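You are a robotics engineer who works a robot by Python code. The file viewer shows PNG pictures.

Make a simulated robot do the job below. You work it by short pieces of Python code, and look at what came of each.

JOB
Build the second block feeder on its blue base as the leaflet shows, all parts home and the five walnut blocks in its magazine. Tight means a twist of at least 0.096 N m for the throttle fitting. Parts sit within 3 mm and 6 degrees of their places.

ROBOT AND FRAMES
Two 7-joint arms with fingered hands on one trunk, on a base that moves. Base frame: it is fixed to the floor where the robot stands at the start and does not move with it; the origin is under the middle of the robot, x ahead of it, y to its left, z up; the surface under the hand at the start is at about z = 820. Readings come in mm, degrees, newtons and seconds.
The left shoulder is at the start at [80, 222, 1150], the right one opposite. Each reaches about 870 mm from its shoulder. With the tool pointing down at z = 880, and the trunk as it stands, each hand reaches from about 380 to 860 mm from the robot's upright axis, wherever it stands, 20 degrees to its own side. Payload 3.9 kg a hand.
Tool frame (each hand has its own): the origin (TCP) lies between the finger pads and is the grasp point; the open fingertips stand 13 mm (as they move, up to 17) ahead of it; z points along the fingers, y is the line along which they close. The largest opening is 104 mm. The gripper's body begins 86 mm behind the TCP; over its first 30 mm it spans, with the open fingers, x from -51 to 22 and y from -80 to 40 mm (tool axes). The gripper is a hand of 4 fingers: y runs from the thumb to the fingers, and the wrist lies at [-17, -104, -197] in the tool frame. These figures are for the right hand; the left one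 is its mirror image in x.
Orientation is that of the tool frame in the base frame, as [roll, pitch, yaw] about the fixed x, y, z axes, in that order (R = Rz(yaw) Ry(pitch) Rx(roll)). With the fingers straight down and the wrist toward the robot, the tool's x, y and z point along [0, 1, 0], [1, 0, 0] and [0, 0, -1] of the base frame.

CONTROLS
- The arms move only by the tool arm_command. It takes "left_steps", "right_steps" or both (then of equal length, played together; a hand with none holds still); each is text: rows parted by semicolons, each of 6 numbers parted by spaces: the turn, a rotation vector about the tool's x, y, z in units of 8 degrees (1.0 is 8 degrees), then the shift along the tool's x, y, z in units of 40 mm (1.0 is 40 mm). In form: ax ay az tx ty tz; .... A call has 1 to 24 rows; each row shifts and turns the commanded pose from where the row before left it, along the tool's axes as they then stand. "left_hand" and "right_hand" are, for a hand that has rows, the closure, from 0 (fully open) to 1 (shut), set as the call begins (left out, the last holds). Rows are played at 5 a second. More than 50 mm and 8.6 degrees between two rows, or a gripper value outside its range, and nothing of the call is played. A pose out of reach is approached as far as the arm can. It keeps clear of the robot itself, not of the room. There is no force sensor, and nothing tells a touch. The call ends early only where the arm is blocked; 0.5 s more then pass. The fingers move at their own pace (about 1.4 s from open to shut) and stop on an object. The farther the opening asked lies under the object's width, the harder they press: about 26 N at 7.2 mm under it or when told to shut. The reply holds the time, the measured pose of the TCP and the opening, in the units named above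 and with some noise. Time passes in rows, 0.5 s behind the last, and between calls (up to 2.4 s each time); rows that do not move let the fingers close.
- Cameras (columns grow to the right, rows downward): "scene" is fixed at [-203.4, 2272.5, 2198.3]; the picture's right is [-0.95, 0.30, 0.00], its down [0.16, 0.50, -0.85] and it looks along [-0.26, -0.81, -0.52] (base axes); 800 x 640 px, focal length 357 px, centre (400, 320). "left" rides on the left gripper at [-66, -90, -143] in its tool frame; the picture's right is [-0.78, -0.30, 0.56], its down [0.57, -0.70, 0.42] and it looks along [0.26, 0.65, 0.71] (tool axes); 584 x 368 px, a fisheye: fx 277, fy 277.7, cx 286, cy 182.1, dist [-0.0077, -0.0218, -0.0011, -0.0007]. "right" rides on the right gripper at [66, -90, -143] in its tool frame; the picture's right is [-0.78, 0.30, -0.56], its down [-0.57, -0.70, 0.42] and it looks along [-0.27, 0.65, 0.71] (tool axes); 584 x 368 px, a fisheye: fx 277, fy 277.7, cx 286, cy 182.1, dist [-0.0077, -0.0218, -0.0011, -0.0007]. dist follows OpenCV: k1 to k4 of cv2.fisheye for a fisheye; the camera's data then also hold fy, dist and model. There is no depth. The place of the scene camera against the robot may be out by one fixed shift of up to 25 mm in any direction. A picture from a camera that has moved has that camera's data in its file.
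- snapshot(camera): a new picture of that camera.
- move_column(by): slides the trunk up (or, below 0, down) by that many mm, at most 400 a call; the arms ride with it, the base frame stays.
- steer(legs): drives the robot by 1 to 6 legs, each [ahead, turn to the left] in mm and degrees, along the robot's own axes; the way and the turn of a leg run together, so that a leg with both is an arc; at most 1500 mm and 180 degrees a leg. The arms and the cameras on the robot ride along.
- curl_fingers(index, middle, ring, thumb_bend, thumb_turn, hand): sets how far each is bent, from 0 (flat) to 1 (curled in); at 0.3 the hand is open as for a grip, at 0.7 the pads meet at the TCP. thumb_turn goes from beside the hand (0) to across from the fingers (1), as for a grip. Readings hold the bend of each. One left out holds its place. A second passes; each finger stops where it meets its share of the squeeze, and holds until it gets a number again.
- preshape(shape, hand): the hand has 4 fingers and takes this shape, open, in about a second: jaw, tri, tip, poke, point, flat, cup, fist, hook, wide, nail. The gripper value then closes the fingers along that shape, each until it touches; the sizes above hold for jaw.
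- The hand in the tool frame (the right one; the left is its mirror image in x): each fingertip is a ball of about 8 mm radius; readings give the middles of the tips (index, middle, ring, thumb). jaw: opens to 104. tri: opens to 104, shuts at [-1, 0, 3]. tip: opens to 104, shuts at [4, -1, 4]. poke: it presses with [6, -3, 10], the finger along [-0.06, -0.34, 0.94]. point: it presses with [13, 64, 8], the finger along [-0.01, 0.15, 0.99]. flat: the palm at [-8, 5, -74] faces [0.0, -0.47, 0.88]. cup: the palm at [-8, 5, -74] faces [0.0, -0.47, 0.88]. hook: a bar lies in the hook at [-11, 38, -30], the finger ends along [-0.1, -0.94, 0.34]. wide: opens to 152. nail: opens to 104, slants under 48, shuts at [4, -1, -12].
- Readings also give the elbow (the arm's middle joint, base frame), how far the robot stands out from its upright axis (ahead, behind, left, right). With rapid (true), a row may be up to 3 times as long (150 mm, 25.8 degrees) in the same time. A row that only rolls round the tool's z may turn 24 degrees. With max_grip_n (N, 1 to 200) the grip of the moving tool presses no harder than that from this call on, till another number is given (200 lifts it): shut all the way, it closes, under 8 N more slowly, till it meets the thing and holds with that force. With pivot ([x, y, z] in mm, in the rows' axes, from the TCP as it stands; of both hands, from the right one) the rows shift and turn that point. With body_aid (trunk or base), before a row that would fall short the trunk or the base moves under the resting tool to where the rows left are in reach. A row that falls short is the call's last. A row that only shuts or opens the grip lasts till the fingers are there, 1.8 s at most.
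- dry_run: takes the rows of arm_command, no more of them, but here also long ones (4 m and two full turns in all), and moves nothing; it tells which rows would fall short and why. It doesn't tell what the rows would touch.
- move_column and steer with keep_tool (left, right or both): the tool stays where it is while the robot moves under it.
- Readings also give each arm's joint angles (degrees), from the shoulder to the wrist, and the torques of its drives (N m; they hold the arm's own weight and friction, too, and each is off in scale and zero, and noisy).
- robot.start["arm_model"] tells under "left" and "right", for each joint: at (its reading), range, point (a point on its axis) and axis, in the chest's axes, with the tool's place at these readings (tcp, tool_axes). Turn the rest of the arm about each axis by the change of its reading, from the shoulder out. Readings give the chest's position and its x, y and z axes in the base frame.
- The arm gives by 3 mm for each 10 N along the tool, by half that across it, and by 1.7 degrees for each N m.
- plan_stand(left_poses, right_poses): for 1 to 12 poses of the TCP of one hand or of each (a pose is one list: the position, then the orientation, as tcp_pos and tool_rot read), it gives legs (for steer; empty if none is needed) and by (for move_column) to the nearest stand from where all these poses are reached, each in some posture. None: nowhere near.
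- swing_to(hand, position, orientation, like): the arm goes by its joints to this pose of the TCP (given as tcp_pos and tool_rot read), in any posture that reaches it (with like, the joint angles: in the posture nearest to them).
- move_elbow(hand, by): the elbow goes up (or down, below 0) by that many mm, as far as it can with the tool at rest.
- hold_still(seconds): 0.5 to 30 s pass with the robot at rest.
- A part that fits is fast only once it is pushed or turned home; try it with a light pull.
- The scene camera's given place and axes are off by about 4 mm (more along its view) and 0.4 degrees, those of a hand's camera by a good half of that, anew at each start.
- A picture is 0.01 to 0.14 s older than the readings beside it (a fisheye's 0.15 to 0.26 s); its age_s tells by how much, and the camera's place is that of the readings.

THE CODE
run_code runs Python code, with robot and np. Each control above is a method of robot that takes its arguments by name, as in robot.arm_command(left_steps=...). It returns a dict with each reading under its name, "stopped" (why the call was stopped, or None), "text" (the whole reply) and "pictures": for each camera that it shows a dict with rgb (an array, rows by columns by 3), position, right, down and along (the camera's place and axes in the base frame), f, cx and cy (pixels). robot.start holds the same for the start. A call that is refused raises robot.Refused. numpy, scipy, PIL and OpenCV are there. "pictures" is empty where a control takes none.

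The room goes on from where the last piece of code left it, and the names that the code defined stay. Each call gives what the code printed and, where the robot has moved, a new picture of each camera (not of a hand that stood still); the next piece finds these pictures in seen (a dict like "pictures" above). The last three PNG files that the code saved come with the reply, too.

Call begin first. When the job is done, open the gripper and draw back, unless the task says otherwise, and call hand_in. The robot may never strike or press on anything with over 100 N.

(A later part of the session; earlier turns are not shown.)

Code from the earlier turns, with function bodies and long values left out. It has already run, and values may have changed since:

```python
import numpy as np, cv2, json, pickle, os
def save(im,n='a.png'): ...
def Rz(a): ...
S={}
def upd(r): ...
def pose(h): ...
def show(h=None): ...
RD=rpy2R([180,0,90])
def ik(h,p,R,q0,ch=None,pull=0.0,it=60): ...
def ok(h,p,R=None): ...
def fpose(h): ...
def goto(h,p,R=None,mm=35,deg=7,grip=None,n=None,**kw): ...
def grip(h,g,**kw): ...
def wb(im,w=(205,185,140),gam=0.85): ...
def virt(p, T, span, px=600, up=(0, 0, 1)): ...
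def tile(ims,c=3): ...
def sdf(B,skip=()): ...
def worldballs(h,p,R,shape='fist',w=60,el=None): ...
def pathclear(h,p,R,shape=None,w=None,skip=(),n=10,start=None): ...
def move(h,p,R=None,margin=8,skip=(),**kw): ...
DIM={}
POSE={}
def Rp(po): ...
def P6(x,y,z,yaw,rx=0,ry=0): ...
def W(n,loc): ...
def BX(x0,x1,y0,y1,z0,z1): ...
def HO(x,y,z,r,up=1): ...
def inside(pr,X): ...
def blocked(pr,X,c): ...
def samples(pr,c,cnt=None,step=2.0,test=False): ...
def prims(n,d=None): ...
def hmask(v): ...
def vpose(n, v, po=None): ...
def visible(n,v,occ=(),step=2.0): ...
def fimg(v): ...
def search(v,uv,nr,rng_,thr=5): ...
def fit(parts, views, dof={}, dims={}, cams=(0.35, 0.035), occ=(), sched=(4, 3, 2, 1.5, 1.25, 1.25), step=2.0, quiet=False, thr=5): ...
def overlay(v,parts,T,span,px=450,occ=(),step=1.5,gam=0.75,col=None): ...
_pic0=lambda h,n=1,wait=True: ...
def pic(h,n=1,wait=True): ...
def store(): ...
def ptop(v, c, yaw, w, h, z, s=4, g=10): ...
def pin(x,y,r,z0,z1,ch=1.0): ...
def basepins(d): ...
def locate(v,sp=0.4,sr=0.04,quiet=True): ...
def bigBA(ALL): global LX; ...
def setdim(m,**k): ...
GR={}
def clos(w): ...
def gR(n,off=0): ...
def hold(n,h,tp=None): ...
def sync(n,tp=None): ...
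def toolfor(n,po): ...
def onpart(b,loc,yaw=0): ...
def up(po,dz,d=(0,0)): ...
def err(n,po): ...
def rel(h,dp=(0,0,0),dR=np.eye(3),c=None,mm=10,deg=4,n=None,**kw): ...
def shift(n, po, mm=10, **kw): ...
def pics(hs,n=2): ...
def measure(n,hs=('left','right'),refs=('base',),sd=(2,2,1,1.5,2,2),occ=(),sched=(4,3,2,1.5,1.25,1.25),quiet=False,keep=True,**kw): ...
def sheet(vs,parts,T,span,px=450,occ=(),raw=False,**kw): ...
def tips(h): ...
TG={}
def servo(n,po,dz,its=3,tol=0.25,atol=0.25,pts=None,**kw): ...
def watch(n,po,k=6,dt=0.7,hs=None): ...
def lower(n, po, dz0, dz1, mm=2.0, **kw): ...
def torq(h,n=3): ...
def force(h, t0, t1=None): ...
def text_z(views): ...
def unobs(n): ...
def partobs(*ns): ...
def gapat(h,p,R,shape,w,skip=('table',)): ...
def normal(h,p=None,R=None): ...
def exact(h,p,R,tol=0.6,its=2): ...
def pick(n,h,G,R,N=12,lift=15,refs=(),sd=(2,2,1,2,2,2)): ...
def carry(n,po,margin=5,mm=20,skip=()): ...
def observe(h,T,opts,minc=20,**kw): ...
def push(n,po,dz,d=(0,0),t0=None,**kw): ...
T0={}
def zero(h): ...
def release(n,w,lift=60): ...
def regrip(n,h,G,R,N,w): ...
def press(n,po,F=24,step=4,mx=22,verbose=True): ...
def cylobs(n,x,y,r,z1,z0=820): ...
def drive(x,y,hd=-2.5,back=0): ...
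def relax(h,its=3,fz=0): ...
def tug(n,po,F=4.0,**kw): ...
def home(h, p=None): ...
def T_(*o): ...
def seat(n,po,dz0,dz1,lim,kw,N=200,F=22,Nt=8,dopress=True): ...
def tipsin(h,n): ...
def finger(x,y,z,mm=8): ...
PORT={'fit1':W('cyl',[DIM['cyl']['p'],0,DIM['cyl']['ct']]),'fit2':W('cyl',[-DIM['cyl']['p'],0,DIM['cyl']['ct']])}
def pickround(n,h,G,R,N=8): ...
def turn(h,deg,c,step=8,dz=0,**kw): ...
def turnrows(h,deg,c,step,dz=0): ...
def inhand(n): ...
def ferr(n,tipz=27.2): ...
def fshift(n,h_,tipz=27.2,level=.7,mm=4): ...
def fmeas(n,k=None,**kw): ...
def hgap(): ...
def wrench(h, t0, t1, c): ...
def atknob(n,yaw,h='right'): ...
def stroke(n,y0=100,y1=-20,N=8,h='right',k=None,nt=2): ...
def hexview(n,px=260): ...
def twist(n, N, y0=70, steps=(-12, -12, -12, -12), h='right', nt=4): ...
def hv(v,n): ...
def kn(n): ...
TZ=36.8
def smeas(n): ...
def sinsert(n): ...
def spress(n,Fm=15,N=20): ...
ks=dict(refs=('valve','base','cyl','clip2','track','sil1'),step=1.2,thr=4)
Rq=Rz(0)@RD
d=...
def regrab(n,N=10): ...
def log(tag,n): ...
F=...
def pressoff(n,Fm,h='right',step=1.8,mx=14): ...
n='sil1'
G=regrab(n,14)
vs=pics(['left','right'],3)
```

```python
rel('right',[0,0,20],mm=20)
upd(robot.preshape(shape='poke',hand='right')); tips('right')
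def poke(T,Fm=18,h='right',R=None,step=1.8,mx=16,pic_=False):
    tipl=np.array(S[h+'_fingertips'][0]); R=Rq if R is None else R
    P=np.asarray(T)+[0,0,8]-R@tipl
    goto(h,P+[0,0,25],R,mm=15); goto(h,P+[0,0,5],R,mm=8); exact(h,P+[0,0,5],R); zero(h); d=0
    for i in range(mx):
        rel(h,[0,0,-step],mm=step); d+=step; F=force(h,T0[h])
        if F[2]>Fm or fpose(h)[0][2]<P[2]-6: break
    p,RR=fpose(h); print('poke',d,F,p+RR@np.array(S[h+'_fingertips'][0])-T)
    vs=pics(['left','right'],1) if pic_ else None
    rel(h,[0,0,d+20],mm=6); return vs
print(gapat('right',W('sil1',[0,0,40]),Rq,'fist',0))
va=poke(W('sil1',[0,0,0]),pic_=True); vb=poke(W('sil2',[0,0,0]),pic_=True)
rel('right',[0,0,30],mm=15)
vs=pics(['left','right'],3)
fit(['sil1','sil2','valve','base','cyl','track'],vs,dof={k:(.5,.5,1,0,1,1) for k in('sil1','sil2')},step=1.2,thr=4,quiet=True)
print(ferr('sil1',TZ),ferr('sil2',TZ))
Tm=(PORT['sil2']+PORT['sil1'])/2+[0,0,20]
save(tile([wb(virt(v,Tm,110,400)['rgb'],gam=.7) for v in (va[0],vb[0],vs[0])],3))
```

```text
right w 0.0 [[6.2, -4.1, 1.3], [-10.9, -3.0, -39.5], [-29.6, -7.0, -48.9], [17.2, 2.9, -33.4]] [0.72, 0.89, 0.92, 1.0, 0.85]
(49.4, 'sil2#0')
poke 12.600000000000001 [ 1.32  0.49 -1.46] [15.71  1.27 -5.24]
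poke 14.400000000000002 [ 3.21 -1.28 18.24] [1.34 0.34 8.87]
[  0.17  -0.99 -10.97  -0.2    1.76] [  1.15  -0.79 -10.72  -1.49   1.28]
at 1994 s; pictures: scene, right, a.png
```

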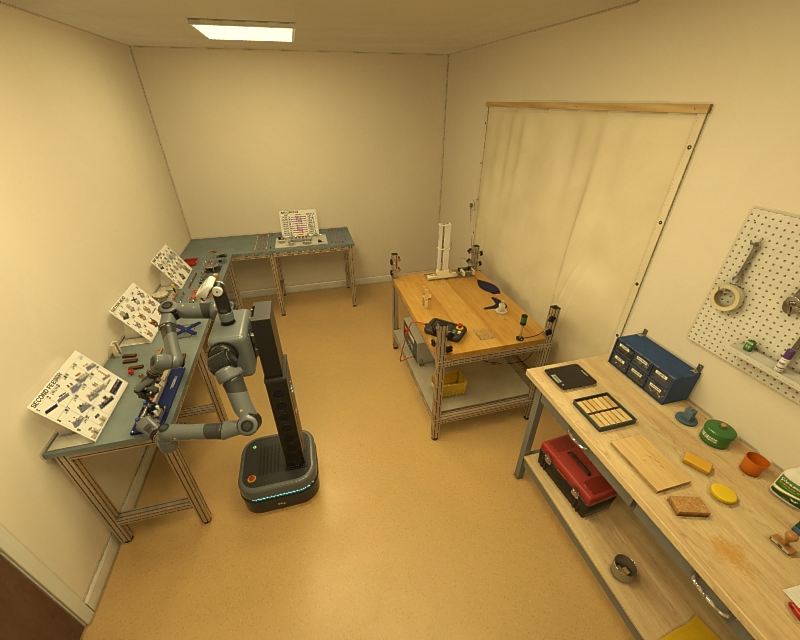

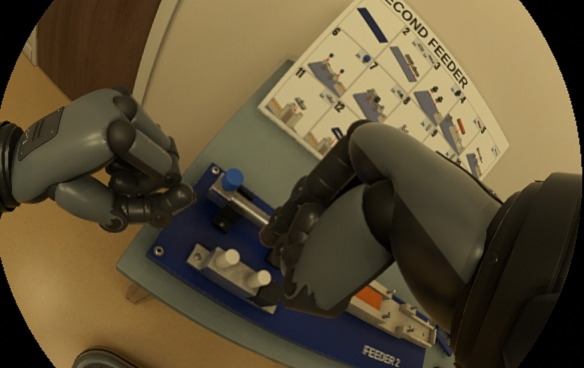

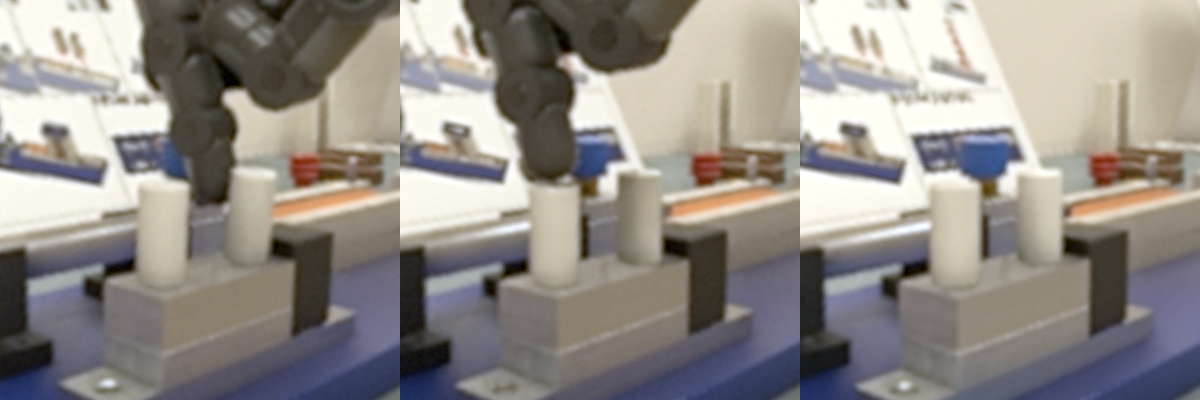

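```python
tips('right')
va=poke(W('sil1',[0,0,0]),pic_=True)
rel('right',[0,0,40],mm=15)
vs=pics(['left','right'],3)
fit(['sil1','sil2','valve','base','cyl','track'],vs,dof={k:(.5,.5,1,0,1,1) for k in('sil1','sil2')},step=1.2,thr=4,quiet=True)
print(ferr('sil1',TZ),ferr('sil2',TZ)); partobs('sil1','sil2'); store()
save(tile([wb(virt(v,Tm,110,400)['rgb'],gam=.7) for v in (va[0],vs[0],vs[1])],3))
```

```text
right w 0.0 [[6.8, 0.5, 2.5], [-11.6, -2.8, -45.8], [-30.0, -6.7, -53.8], [5.9, -3.9, -40.5]] [0.71, 0.93, 0.95, 1.0, 1.0]
poke 16.200000000000003 [ 1.29 -2.47 19.72] [1.78 1.76 7.74]
[  0.57  -1.39 -10.71  -0.88   2.22] [  1.35  -1.19 -10.65  -2.17   1.9 ]
at 2006 s; pictures: scene, right, a.png
```

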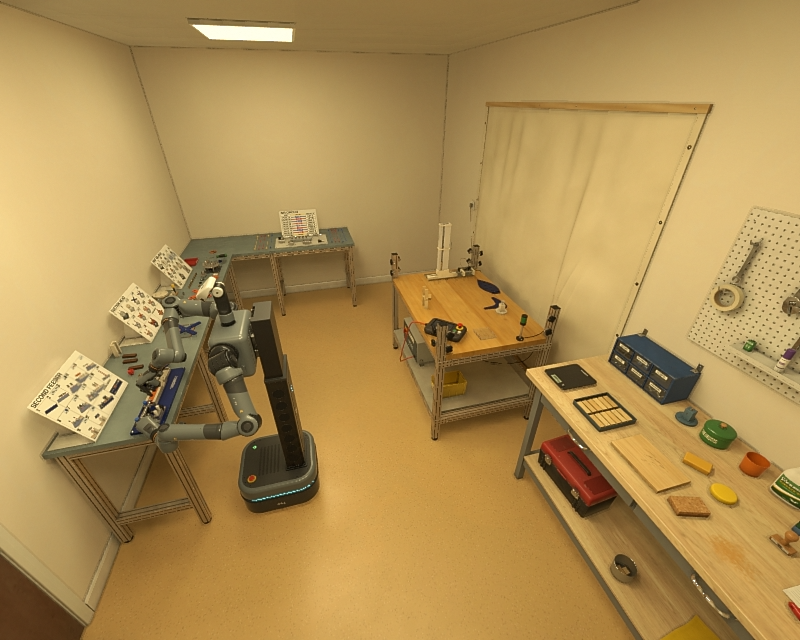

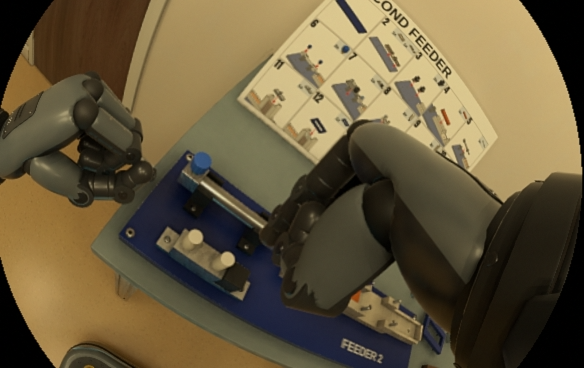

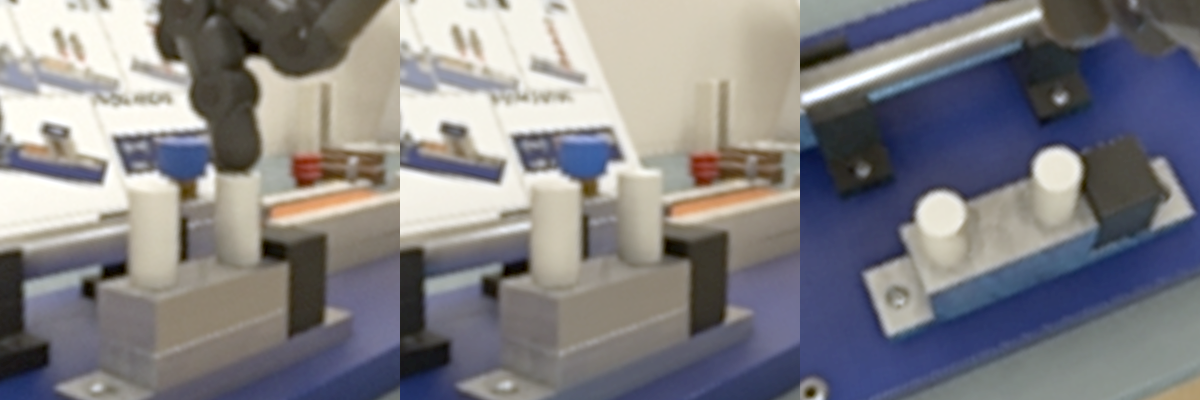

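```python
UNMASK[0]=None
rel('right',[0,-60,50],mm=20); upd(robot.preshape(shape='fist',hand='right'))
move('left',pose('left')[0]+[-20,30,90])
home('right'); home('left'); show()
drive(170,400,back=40); show()
```

```text
left [666.6, 840.2, 1130.5] [180.0, -0.2, 90.0] w 0.0 q [55.6, 88.1, -37.3, 131.5, 72.0, -79.7, 62.5] elb [331.0, 1109.3, 1244.7]
right [647.4, 380.7, 1129.6] [-180.0, -0.1, 90.5] w 0.0 q [91.2, 96.8, -77.5, 132.7, 78.2, -64.3, 59.7] elb [266.7, 143.1, 1309.3]
base [117.0, 633.4, -2.5] chest [118.6, 630.5, 1198.1] t 2018.3
at [167.9, 396.0, -2.2]
left [717.0, 608.0, 1129.8] [-179.9, 0.1, 90.4] w 0.0 q [55.3, 88.2, -37.1, 131.7, 71.9, -79.4, 62.6] elb [381.2, 875.8, 1243.8]
right [701.1, 149.3, 1130.5] [180.0, 0.0, 90.7] w 0.0 q [91.0, 96.9, -77.2, 132.8, 78.2, -64.4, 59.8] elb [319.1, -94.7, 1306.2]
base [167.9, 396.0, -2.2] chest [169.3, 397.3, 1197.6] t 2026.8
at 2027 s; pictures: scene, right, left
```

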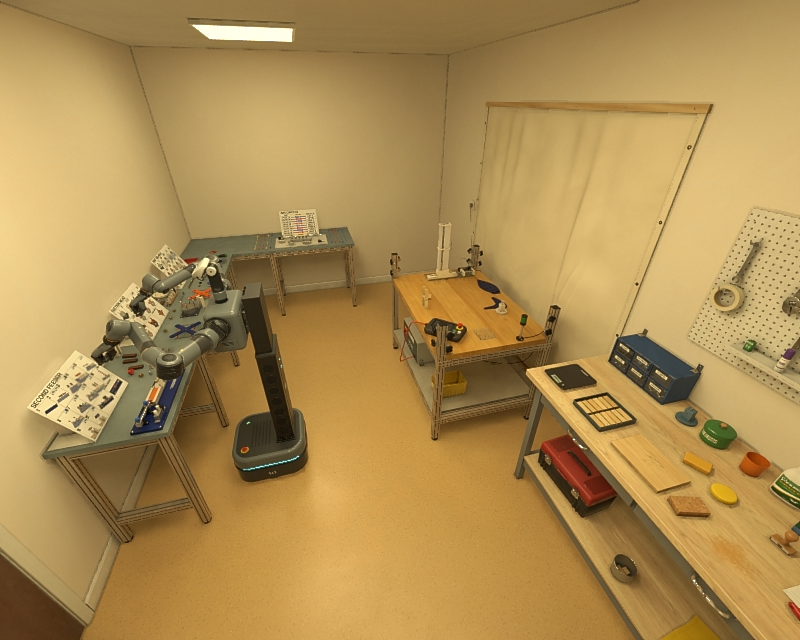

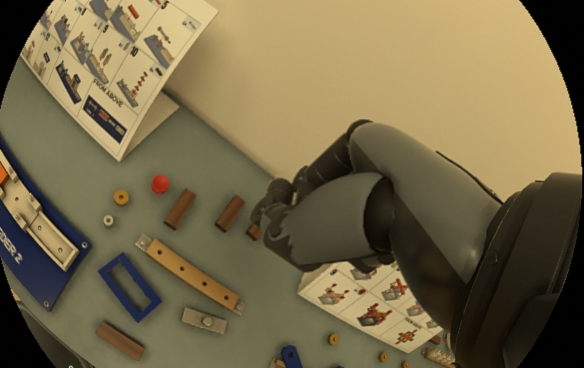

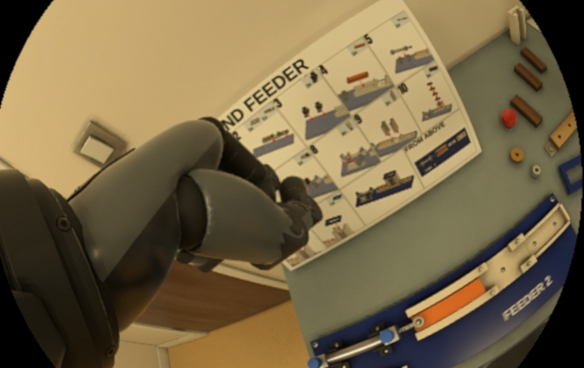

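```python
print(DIM['track'],DIM['slide'],DIM['tray']); print('slide end in track x',(W('slide',[DIM['slide']['x1'],0,0])-POSE['track'][:3])@Rp(POSE['track']))
Tp=W('track',[132.4,0,30]); VT=[]
for h,o in [('left',[(170,150,55),(180,150,50)]),('left',[(180,120,35),(200,130,35)])]:
    if observe(h,Tp,o): VT+=pics([h],3)
move('left',[650,720,1030],Rz(-10)@RD)
for h,o in [('right',[(170,210,55),(180,215,50)]),('right',[(180,240,35),(200,230,35)])]:
    if observe(h,Tp,o): VT+=pics([h],3)
d0=dict(DIM['track'])
fit(['track','base','tray','slide'],VT,dof={'track':(.3,.3,.2,.1,.1,.1)},dims={'track':dict(p1=.5,p2=.5,py=.3,pr=.3,ph=.5,x1=.5,x2=.5,x3=.3,H=.2,w=.2,W=.2)},step=1.0,sched=(3,2,1.5,1.25,1.25))
sheet(VT,['track','slide'],Tp,120,px=600)
```

```text
{'x0': np.float64(-22.562718576526926), 'x1': np.float64(110.16209529354522), 'x2': np.float64(154.5382028638646), 'x3': np.float64(182.39341021904298), 'W': np.float64(50.198096722375794), 'w': np.float64(27.008258299724254), 'f': np.float64(9.555698530188204), 'H': np.float64(25.657382801544127), 'h2': np.float64(132.38620105660567), 'hr': np.float64(3.0122015671197606), 'py': np.float64(19.240529484528622), 'p1': np.float64(98.47100396838186), 'p2': np.float64(166.37833199715075), 'pr': np.float64(2.3176569427617433), 'ph': np.float64(14.586264884913067)} {'x0': np.float64(-7.596624600863307), 'x1': np.float64(104.18263128689384), 'W': np.float64(24.873747389948033), 'H': np.float64(12.750128827225856), 'pr': np.float64(2.250908269541536), 'ph': np.float64(24.901043220634666)} {'x0': np.float64(-15.06285639736264), 'x1': np.float64(75.1928559343737), 'W': np.float64(40.012987753842076), 'w': np.float64(30.343548337420373), 'f': np.float64(7.697447619279987), 'H': np.float64(15.802858451791684), 'e': np.float64(70.32829066356584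), 'eh': np.float64(21.836342637012017), 'h2': np.float64(50.14175971711207), 'hr': np.float64(3.1185160369283302)}
slide end in track x [93.02 -0.54  9.72]
observer at 170 150 55 [36.4, 67.2, -62.9, 128.6, 16.1, -40.4, 30.0]
observer at 180 120 35 [21.2, 72.9, -54.5, 118.1, 19.4, 6.6, 29.4]
observer at 170 210 55 [67.6, 50.5, -93.2, 118.3, 6.1, -48.4, 70.6]
observer at 180 240 35 [38.7, 52.1, -68.3, 105.1, -24.5, -1.5, 71.8]
track [643.69 582.57 836.32 -92.34  -0.13   0.12] sd [0.07 0.09 0.11 0.02 0.06 0.04] n 3927 inl 0.76
base [617.02 541.62 835.33 -92.5    0.14  -0.01] sd [0. 0. 0. 0. 0. 0.] n 984 inl 0.48
tray [634.68 385.34 836.75 -92.29   0.04   0.44] sd [0. 0. 0. 0. 0. 0.] n 1192 inl 0.82
slide [643.69 594.03 846.87 -92.45   0.08   0.25] sd [0. 0. 0. 0. 0. 0.] n 512 inl 0.69
track {'x0': -22.56, 'x1': 110.23, 'x2': 154.57, 'x3': 182.54, 'W': 50.03, 'w': 27.15, 'f': 9.56, 'H': 25.83, 'h2': 132.39, 'hr': 3.01, 'py': 19.24, 'p1': 98.4, 'p2': 166.4, 'pr': 2.34, 'ph': 14.72}
at 2039 s; pictures: scene, right, left, a.png
```

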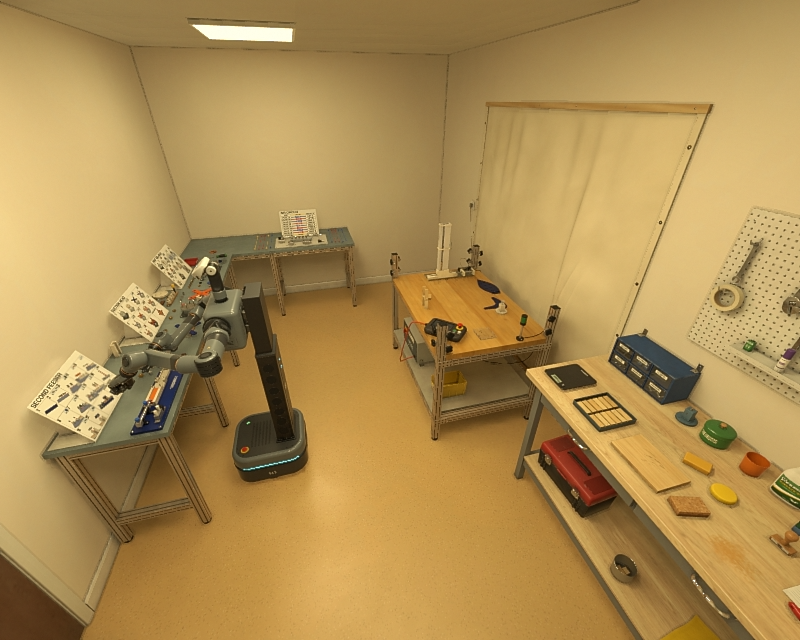

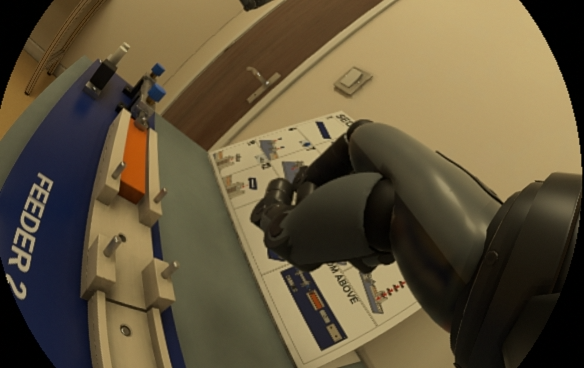

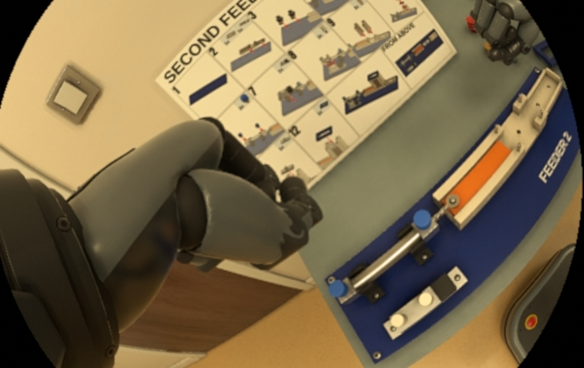

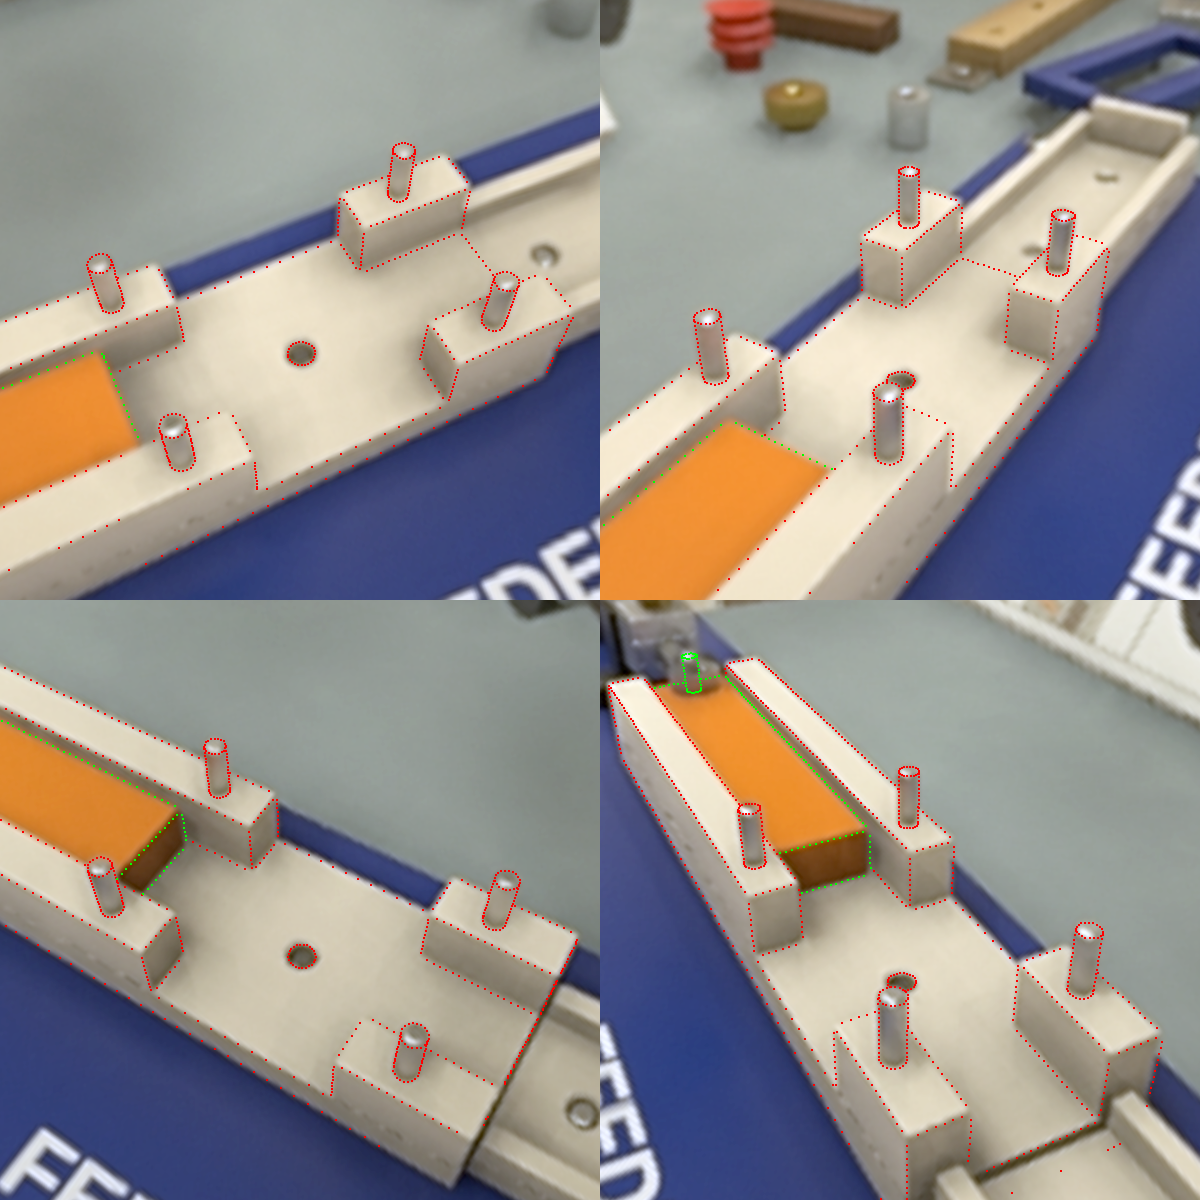

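```python
partobs('track','slide'); n='post1'
rel('right',[-20,-30,80],mm=20)
move('right',[740,180,1030],Rz(0)@RD)
VP=[]; T=W(n,[0,0,55])
for o in [[(200,160,45),(220,160,40)],[(200,205,35),(220,200,35)],[(220,130,40),(230,140,40)]]:
    if observe('right',T,o): VP+=pics(['right'],3)
print(POSE[n])
fit([n,'block3','block4','block2','rack'],VP,dof={n:(2,2,.3,2,0,0),'block3':(1,1,0,1,0,0),'block4':(1,1,0,1,0,0),'block2':(1,1,0,1,0,0)},dims={'post':dict(x0=.3,x1=.3,xb=.3,w=.3,W=.3,H=.3,py=.2)},step=1.2,thr=3)
sheet(VP,[n,'block4'],T-[0,0,10],150,px=450,raw=True); partobs(n)
```

```text
observer at 200 160 45 [84.4, 54.3, -113.6, 62.7, 47.9, -32.6, 43.2]
observer at 200 205 35 [67.1, 45.5, -92.7, 24.0, 11.6, 51.2, 18.6]
observer at 220 130 40 [73.0, 44.6, -84.9, 60.0, 32.0, -72.9, 46.2]
[966.83  25.35 820.3  181.58   0.     0.  ]
post1 [966.3   25.16 820.08 181.6    0.     0.  ] sd [0.27 0.24 0.14 0.1  0.   0.  ] n 1850 inl 0.80
block3 [872.31 129.46 819.97  -4.29   0.     0.  ] sd [0.25 0.25 0.   0.17 0.   0.  ] n 290 inl 0.98
block4 [893.52  67.49 819.74  -8.65   0.     0.  ] sd [0.24 0.23 0.   0.08 0.   0.  ] n 675 inl 0.96
post {'x0': -12.52, 'x1': 11.75, 'xb': -4.69, 'w': 26.89, 'W': 50.21, 'H': 88.94, 'py': 19.31, 'hr': 2.74}
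at 2054 s; pictures: scene, right, a.png
```

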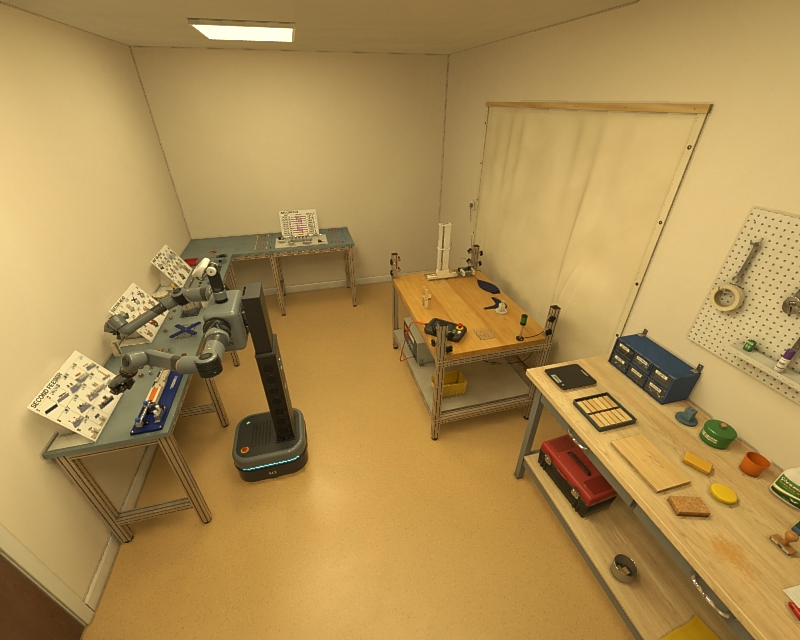

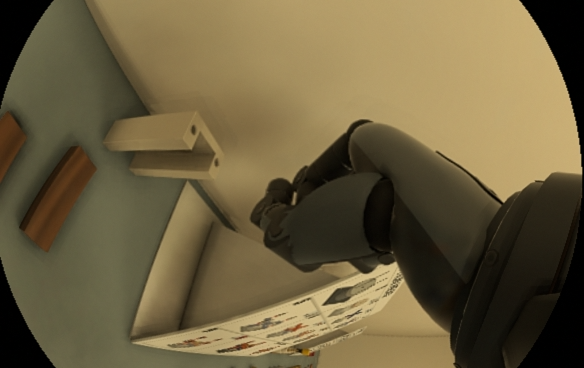

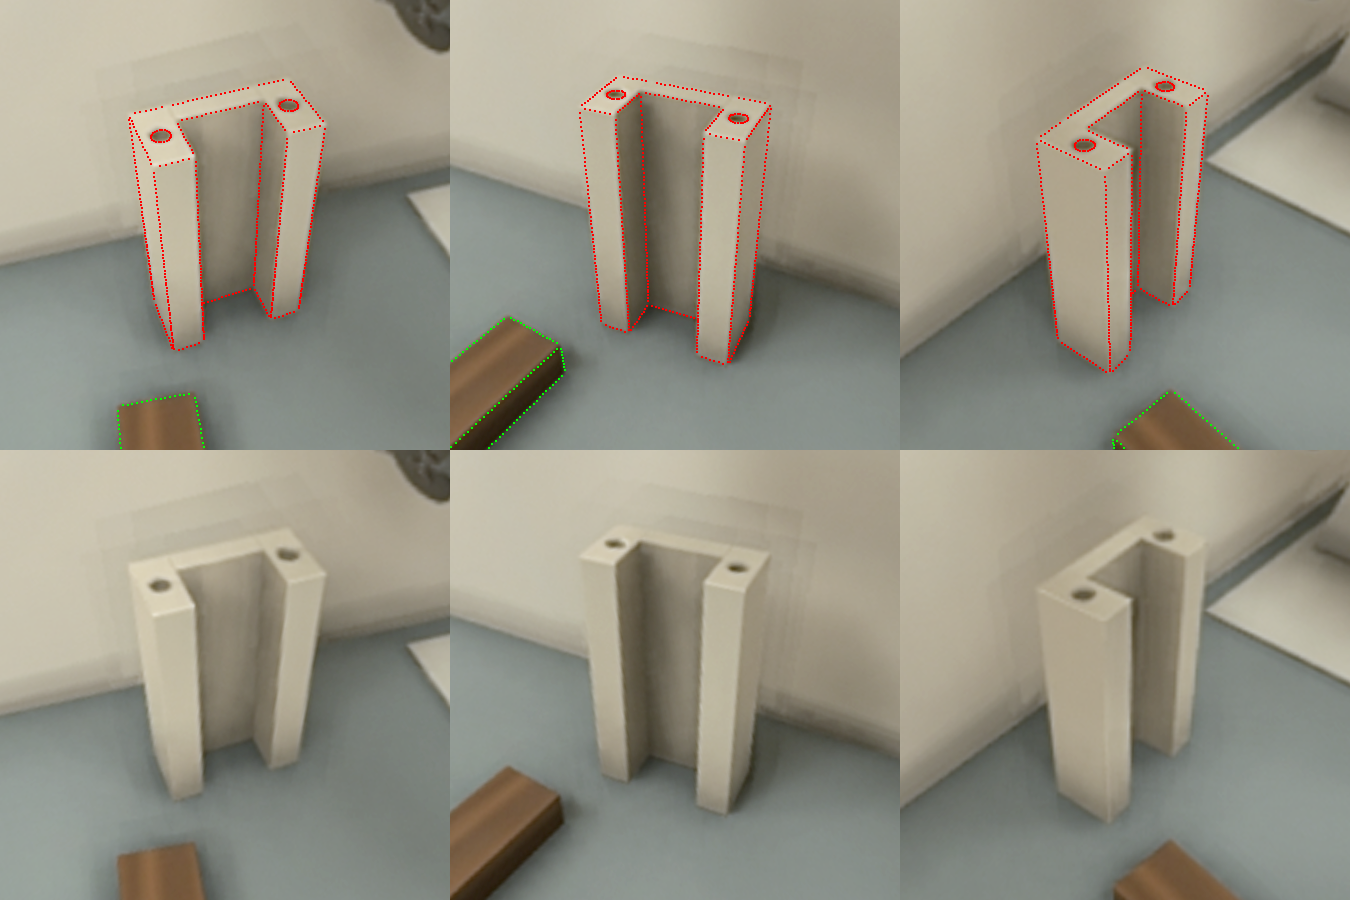

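```python
def postR(t,sg=1,lean=1):
    s,c=np.sin(np.radians(t)),np.cos(np.radians(t)); y=np.array([0,sg,0.]); z=np.array([-s*lean,0,-c]); return np.array([np.cross(y,z),y,z]).T
dT=DIM['track']
TG['postL']=onpart('track',[dT['p1'],0,dT['H']]); TG['postR']=onpart('track',[dT['p2'],0,dT['H']],180)
for t in (30,40,50,60):
    Rl=postR(t); gl=np.array([-.4,0,68])-Rl@[-1,0,3.5]
    R=Rp(POSE[n])@Rl; G=W(n,gl)
    q,e,m,el=ik('right',G,R,[55,65,-35,110,55,-75,50],pull=.3); B=worldballs('right',G,R,'tri',70,el)
    po=TG['postL']; R2=Rp(po)@Rl; G2=po[:3]+Rp(po)@gl
    q2,e2,m2,el2=ik('right',G2,R2,[55,65,-35,110,55,-75,50],pull=.3); B2=worldballs('right',G2,R2,'tri',70,el2)
    print(t,'pick e %.1f m %.0f'%(e,m),q.round(0),sdf(B,(n,)),sdf(B,[k for k in('wall',n)]),'\n   place e %.1f m %.0f'%(e2,m2),q2.round(0),sdf(B2))
show('right')
```

```text
30 pick e 0.0 m 32 [ 58.  21. -35.  34.   2. -67. 123.] (np.float64(25.809603771205303), 'wall') (np.float64(49.670713440229505), 'leaf2') 
   place e 0.0 m 21 [ 34.  29. -62. 123.  10. -75.  94.] (np.float64(46.05821783654653), 'track#9')
40 pick e 0.0 m 41 [ 48.  18. -21.  43. -17. -63. 128.] (np.float64(26.906853372064703), 'wall') (np.float64(47.4276512454654), 'leaf2') 
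   place e 0.0 m 20 [ 24.  28. -57. 124.   7. -64.  91.] (np.float64(44.65696873370551), 'track#9')
50 pick e 0.0 m 36 [ 42.  13.  -9.  47. -34. -54. 134.] (np.float64(28.25954602861401), 'wall') (np.float64(46.338964318630914), 'leaf2') 
   place e 0.0 m 21 [ 16.  27. -53. 123.   6. -53.  90.] (np.float64(43.43636481625719), 'track#9')
60 pick e 0.0 m 28 [ 38.   7.   2.  47. -54. -43. 144.] (np.float64(29.826580858979796), 'wall') (np.float64(43.038597552731424), 'block4#0') 
   place e 0.0 m 22 [ 10.  27. -50. 122.   8. -40.  89.] (np.float64(38.46890354132834), 'track#10')
right [918.7, -8.2, 968.6] [174.6, 44.7, 73.3] w 0.0 q [73.0, 44.6, -84.9, 60.0, 32.0, -72.9, 46.2] elb [503.8, 38.2, 1171.4]
base [167.9, 396.0, -2.2] chest [169.6, 396.5, 1197.5] t 2054.3
at 2054 s; pictures: none, as the robot has not moved
```

```python
Rl=postR(45); gl=np.array([-.4,0,68])-Rl@[-1,0,3.5]
R=Rp(POSE[n])@Rl; G=W(n,gl)
move('right',[850,30,1010],pose('right')[1])
move('right',G-R[:,2]*130,R)
upd(robot.preshape(shape='tri',hand='right')); grip('right',clos(70),max_grip_n=10); upd(robot.hold_still(seconds=1))
move('right',G-R[:,2]*55,R,mm=20)
vs=measure(n,['right'],refs=('block4','block3'),sd=(1,1,.2,.5,0,0),thr=3,step=1.2)
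R=Rp(POSE[n])@Rl; G=W(n,gl); partobs(n); print(pathclear('right',G,R)); tips('right'); show('right')
sheet(vs,[n,'block4'],W(n,[0,0,55]),170,px=450,raw=True)
```

```text
post1 [966.86  25.22 820.12 181.51   0.     0.  ] leaf [0]
(9.7, 'post1#1')
right w 69.9 [[11.0, 43.1, 4.4], [-10.9, 43.5, 3.4], [-30.0, -6.8, -54.6], [0.3, -43.7, 3.3]] [0.43, 0.43, 0.95, 0.44, 0.99]
right [926.2, 24.6, 929.9] [-179.9, -45.1, 1.4] w 69.9 q [50.7, 48.6, -61.5, 75.4, 13.4, -72.0, 153.5] elb [449.4, -4.5, 1098.2]
base [167.9, 396.0, -2.2] chest [170.5, 397.9, 1198.0] t 2065.5
at 2065 s; pictures: scene, right, a.png
```

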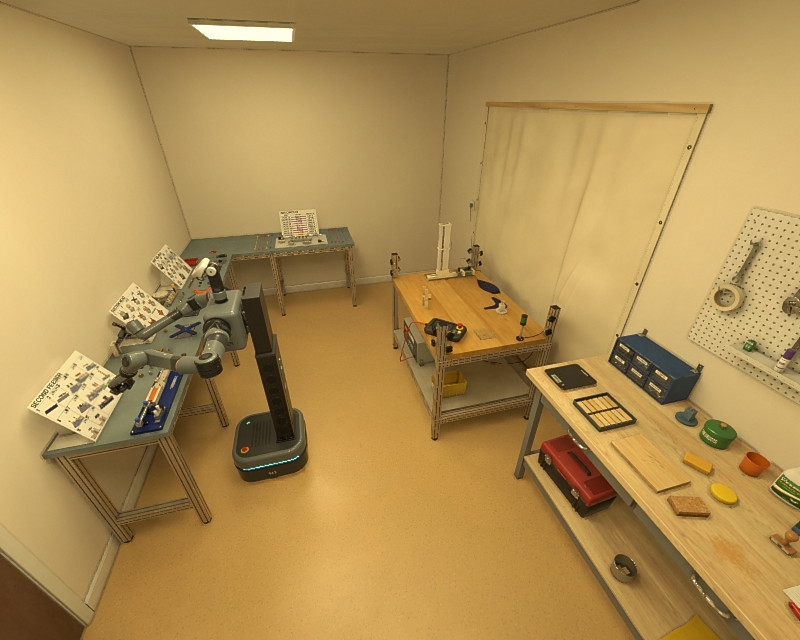

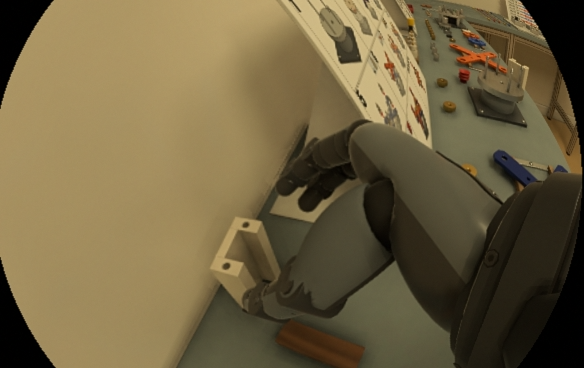

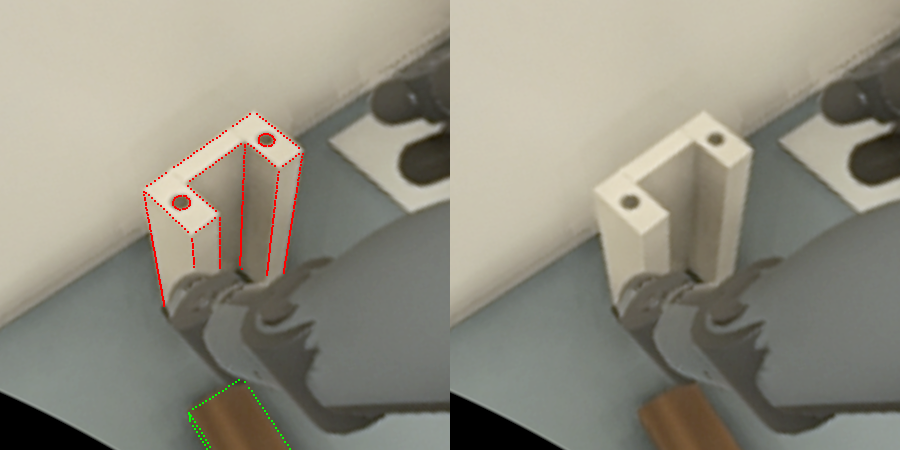

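```python
gl=np.array([-.4,0,68])-Rl@[-.3,0,3.5]; G=W(n,gl)
assert ok('right',G,R) and ok('right',G+[0,0,15],R)
goto('right',G-R[:,2]*15,R,mm=12)
vs=pick(n,'right',G,R,N=12,refs=('block4',),sd=(1.5,1.5,1,1.5,1.5,1.5))
sheet(vs,[n,'block4'],W(n,[0,0,55]),150,px=450,raw=True); show('right')
```

```text
at [-0.43  0.94  0.02]
right w 43.3 [[8.8, 29.0, 4.0], [-11.1, 29.3, 4.3], [-30.7, -7.2, -59.0], [0.2, -32.5, 2.6]] [0.54, 0.54, 0.99, 0.52, 1.0]
post1 [ 965.95   23.1   833.61 -178.55   -0.21   -0.41] leaf [0] in hand [-49.34   1.43  51.3 ]
right [963.7, 24.3, 904.9] [-179.8, -45.2, 1.3] w 43.3 q [55.5, 39.7, -65.5, 57.6, 14.1, -63.9, 153.3] elb [477.9, 36.8, 1087.4]
base [167.9, 396.0, -2.2] chest [170.5, 397.8, 1198.5] t 2073.2
at 2073 s; pictures: scene, right, a.png
```

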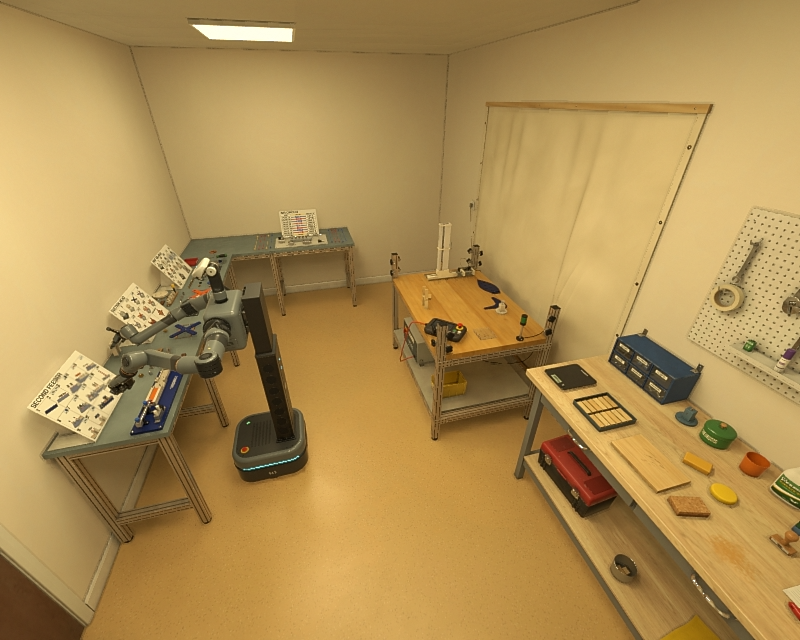

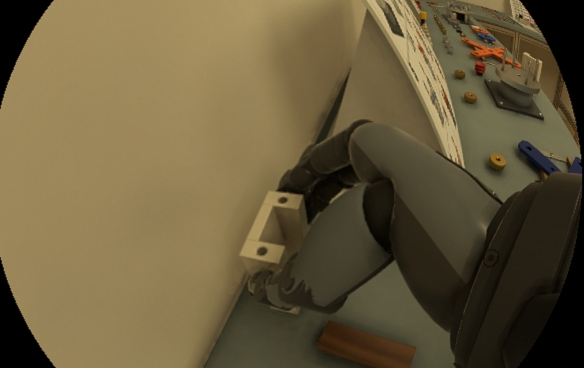

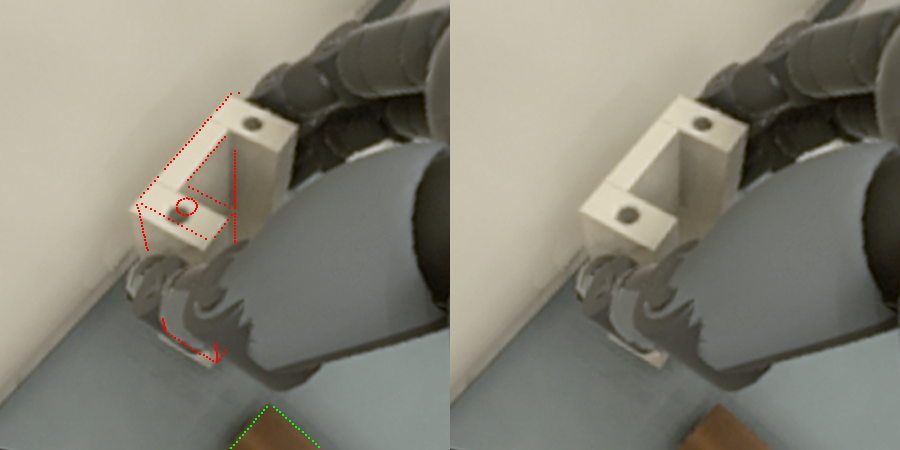

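```python
GR[n]=('right',Rl.T@(-gl)+[0,-1.7,0],Rl.T); sync(n); print(GR[n][1])
rel('right',[-35,10,70],mm=15); sync(n)
po=TG['postL']
carry(n,P6(790,170,930,215),margin=15)
carry(n,P6(660,400,930,260),margin=15)
carry(n,up(po,55),margin=15); carry(n,up(po,28),margin=10,mm=12)
Tc=po[:3]+[0,0,30]
observe('left',Tc,[(190,135,20),(200,140,25),(210,130,25),(220,125,30)])
kp=dict(refs=('track','base','slide','tray'),step=1.5,thr=3)
vs=measure(n,sd=(2,2,1.5,1.5,2,2),sched=(6,4,3,2,1.5,1.25),**kp); print(err(n,po))
sheet(vs,[n,'track'],Tc+[0,0,25],170,px=600); show(); print(hgap())
```

```text
[-48.67  -1.7   51.3 ]
observer at 190 135 20 [-18.3, 51.3, -19.8, 122.3, 11.7, 7.0, 31.8]
post1 [640.69 485.53 890.24 -92.19   0.47   1.16] leaf [58, 133] in hand [-46.95  -1.77  51.67]
[-1.43  0.84 28.29  0.6   1.04  0.15]
left [685.4, 561.7, 929.6] [129.0, 6.0, 53.2] w 0.0 q [-18.4, 51.4, -19.8, 122.3, 11.8, 6.9, 31.8] elb [200.1, 835.1, 1014.7]
right [641.3, 482.0, 960.7] [179.8, -44.9, 87.6] w 43.0 q [46.8, 46.4, -74.4, 127.4, 8.7, -53.1, 121.2] elb [436.3, 0.3, 1069.2]
base [167.9, 396.0, -2.2] chest [168.7, 396.5, 1199.2] t 2086.7
55.3
at 2087 s; pictures: scene, right, left, a.png
```

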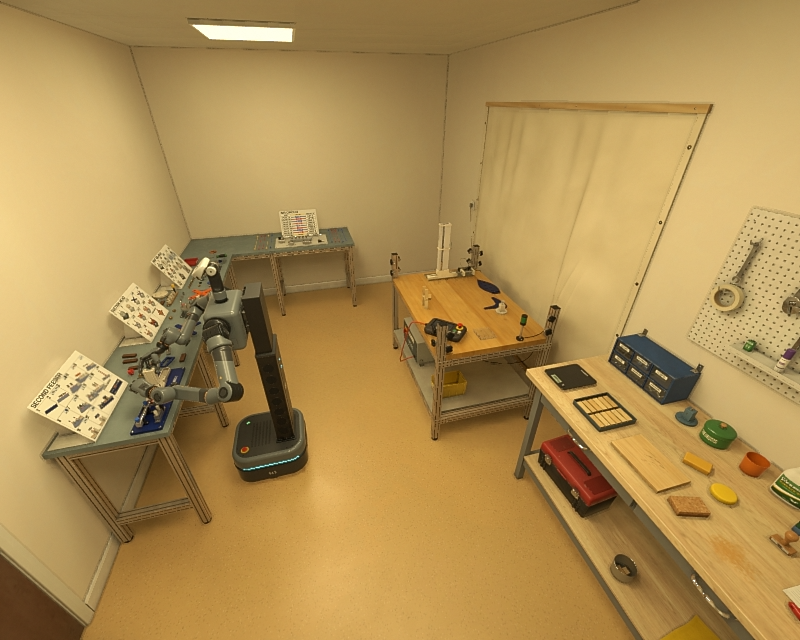

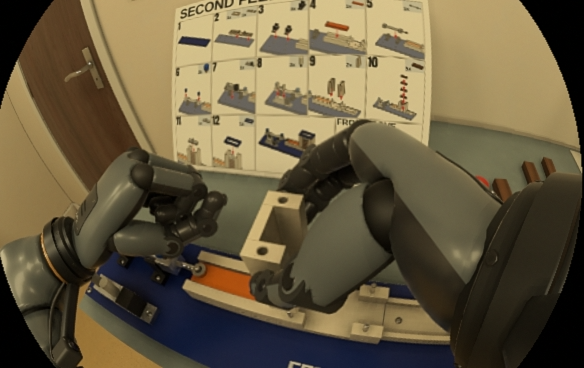

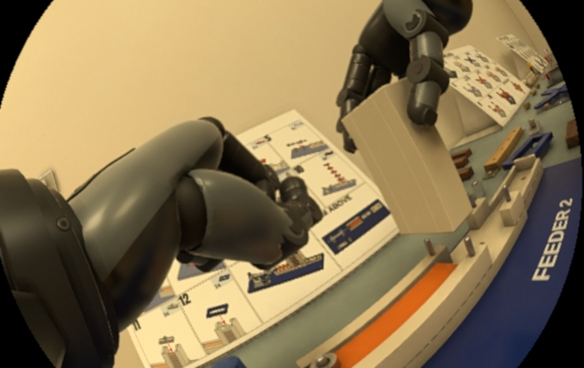

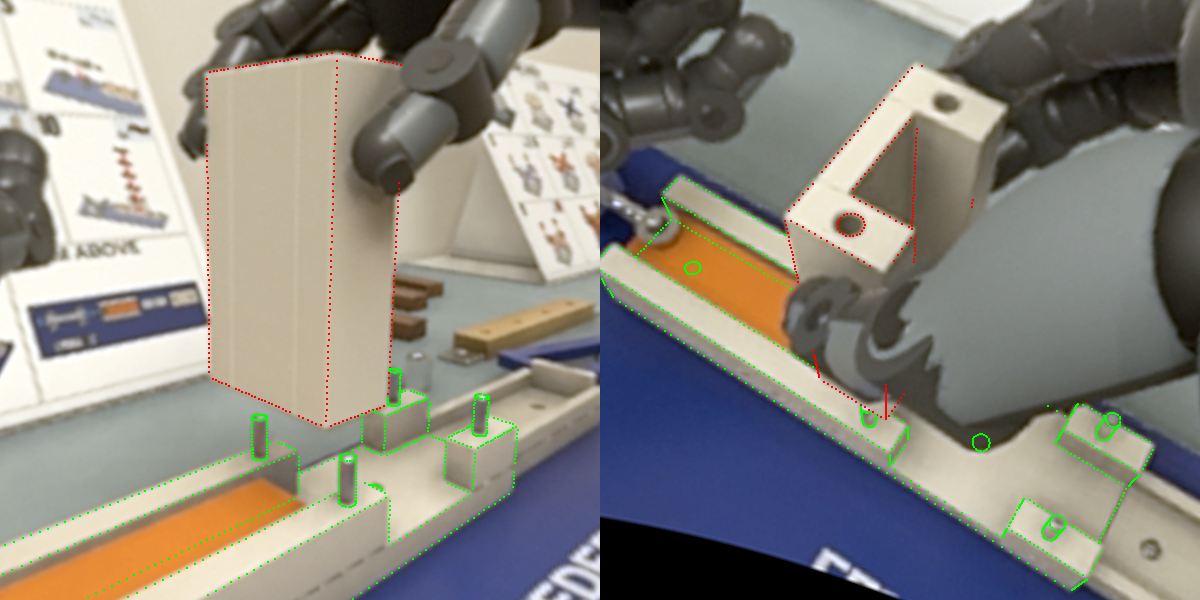

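```python
def pininsert(n,po,ph,pts,kw,Fm=6,step=2.0,sd=(1,1,1,1,1.5,1.5),tol=.4):
    h=GR[n][0]
    servo(n,po,ph+6,its=1,pts=pts,sd=sd,**kw)
    servo(n,po,ph+2,its=4,pts=pts,tol=tol,sd=sd,**kw)
    zero(h)
    for i in range(14):
        e=err(n,po); d=-e[:2]*.6 if e[2]>ph+.3 else (0,0)
        vs=push(n,po,step,d=d,**kw)
        if vs[0]['F'][2]>Fm: break
    return vs
vs=pininsert(n,po,14.7,[[0,19.3,0],[0,-19.3,0]],kp)
sheet(vs,[n,'track'],Tc+[0,0,10],150,px=600)
```

```text
post1 err [-1.34 -0.51 21.71 -0.62  0.21 -0.81] hand [-46.48  -2.58  51.88]
post1 err [ 0.89 -0.09 16.98 -0.11  0.19  0.31] hand [-46.49  -2.48  51.98]
post1 err [-0.69 -0.52 16.35 -0.02  0.17  0.33] hand [-46.46  -2.5   51.64]
post1 err [ 0.25 -0.11 16.67 -0.19 -0.39 -0.17] hand [-46.55  -2.5   51.66]
post1 err [ 0.71  0.89 16.4   0.45 -0.02 -0.15] hand [-46.5   -2.51  51.68]
  2.0 [ 0.33  0.24 14.23  0.64 -0.13  0.05] hand [-46.72  -2.14  51.53] F [ 0.23  0.34 -0.34]
  2.0 [ 0.07  0.36 12.56  0.55 -0.15 -0.42] hand [-46.51  -2.35  51.41] F [ 0.06 -0.27  0.18]
  2.0 [-0.04  0.35 11.15  0.33 -0.28 -0.33] hand [-46.69  -2.42  51.58] F [-0.82 -0.69  0.36]
  2.0 [ 0.38  0.4   9.04  0.39 -0.35 -0.13] hand [-46.76  -2.41  51.21] F [-0.64 -0.88  0.43]
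  2.0 [-0.11  0.29  7.1   0.19 -0.27  0.03] hand [-46.71  -2.55  51.46] F [-0.65 -0.61  0.59]
  2.0 [ 0.22  0.32  5.2   0.26 -0.31 -0.06] hand [-46.7   -2.58  51.26] F [-0.58 -0.64  0.57]
  2.0 [-0.01  0.39  2.92  0.22 -0.18 -0.13] hand [-46.6   -2.57  51.29] F [-0.68 -0.69  0.27]
  2.0 [-0.72 -0.43  1.9   0.12  0.82  0.17] hand [-45.8   -3.34  51.76] F [1.31 1.24 1.02]
  2.0 [-0.   -0.02  1.91  0.25  0.32 -0.32] hand [-45.78  -3.05  51.14] F [1.43 0.88 4.23]
  2.0 [ 0.09  0.01  1.84  0.29  0.39 -0.37] hand [-45.43  -3.1   50.79] F [ 1.45 -0.    8.4 ]
at 2105 s; pictures: scene, right, a.png
```

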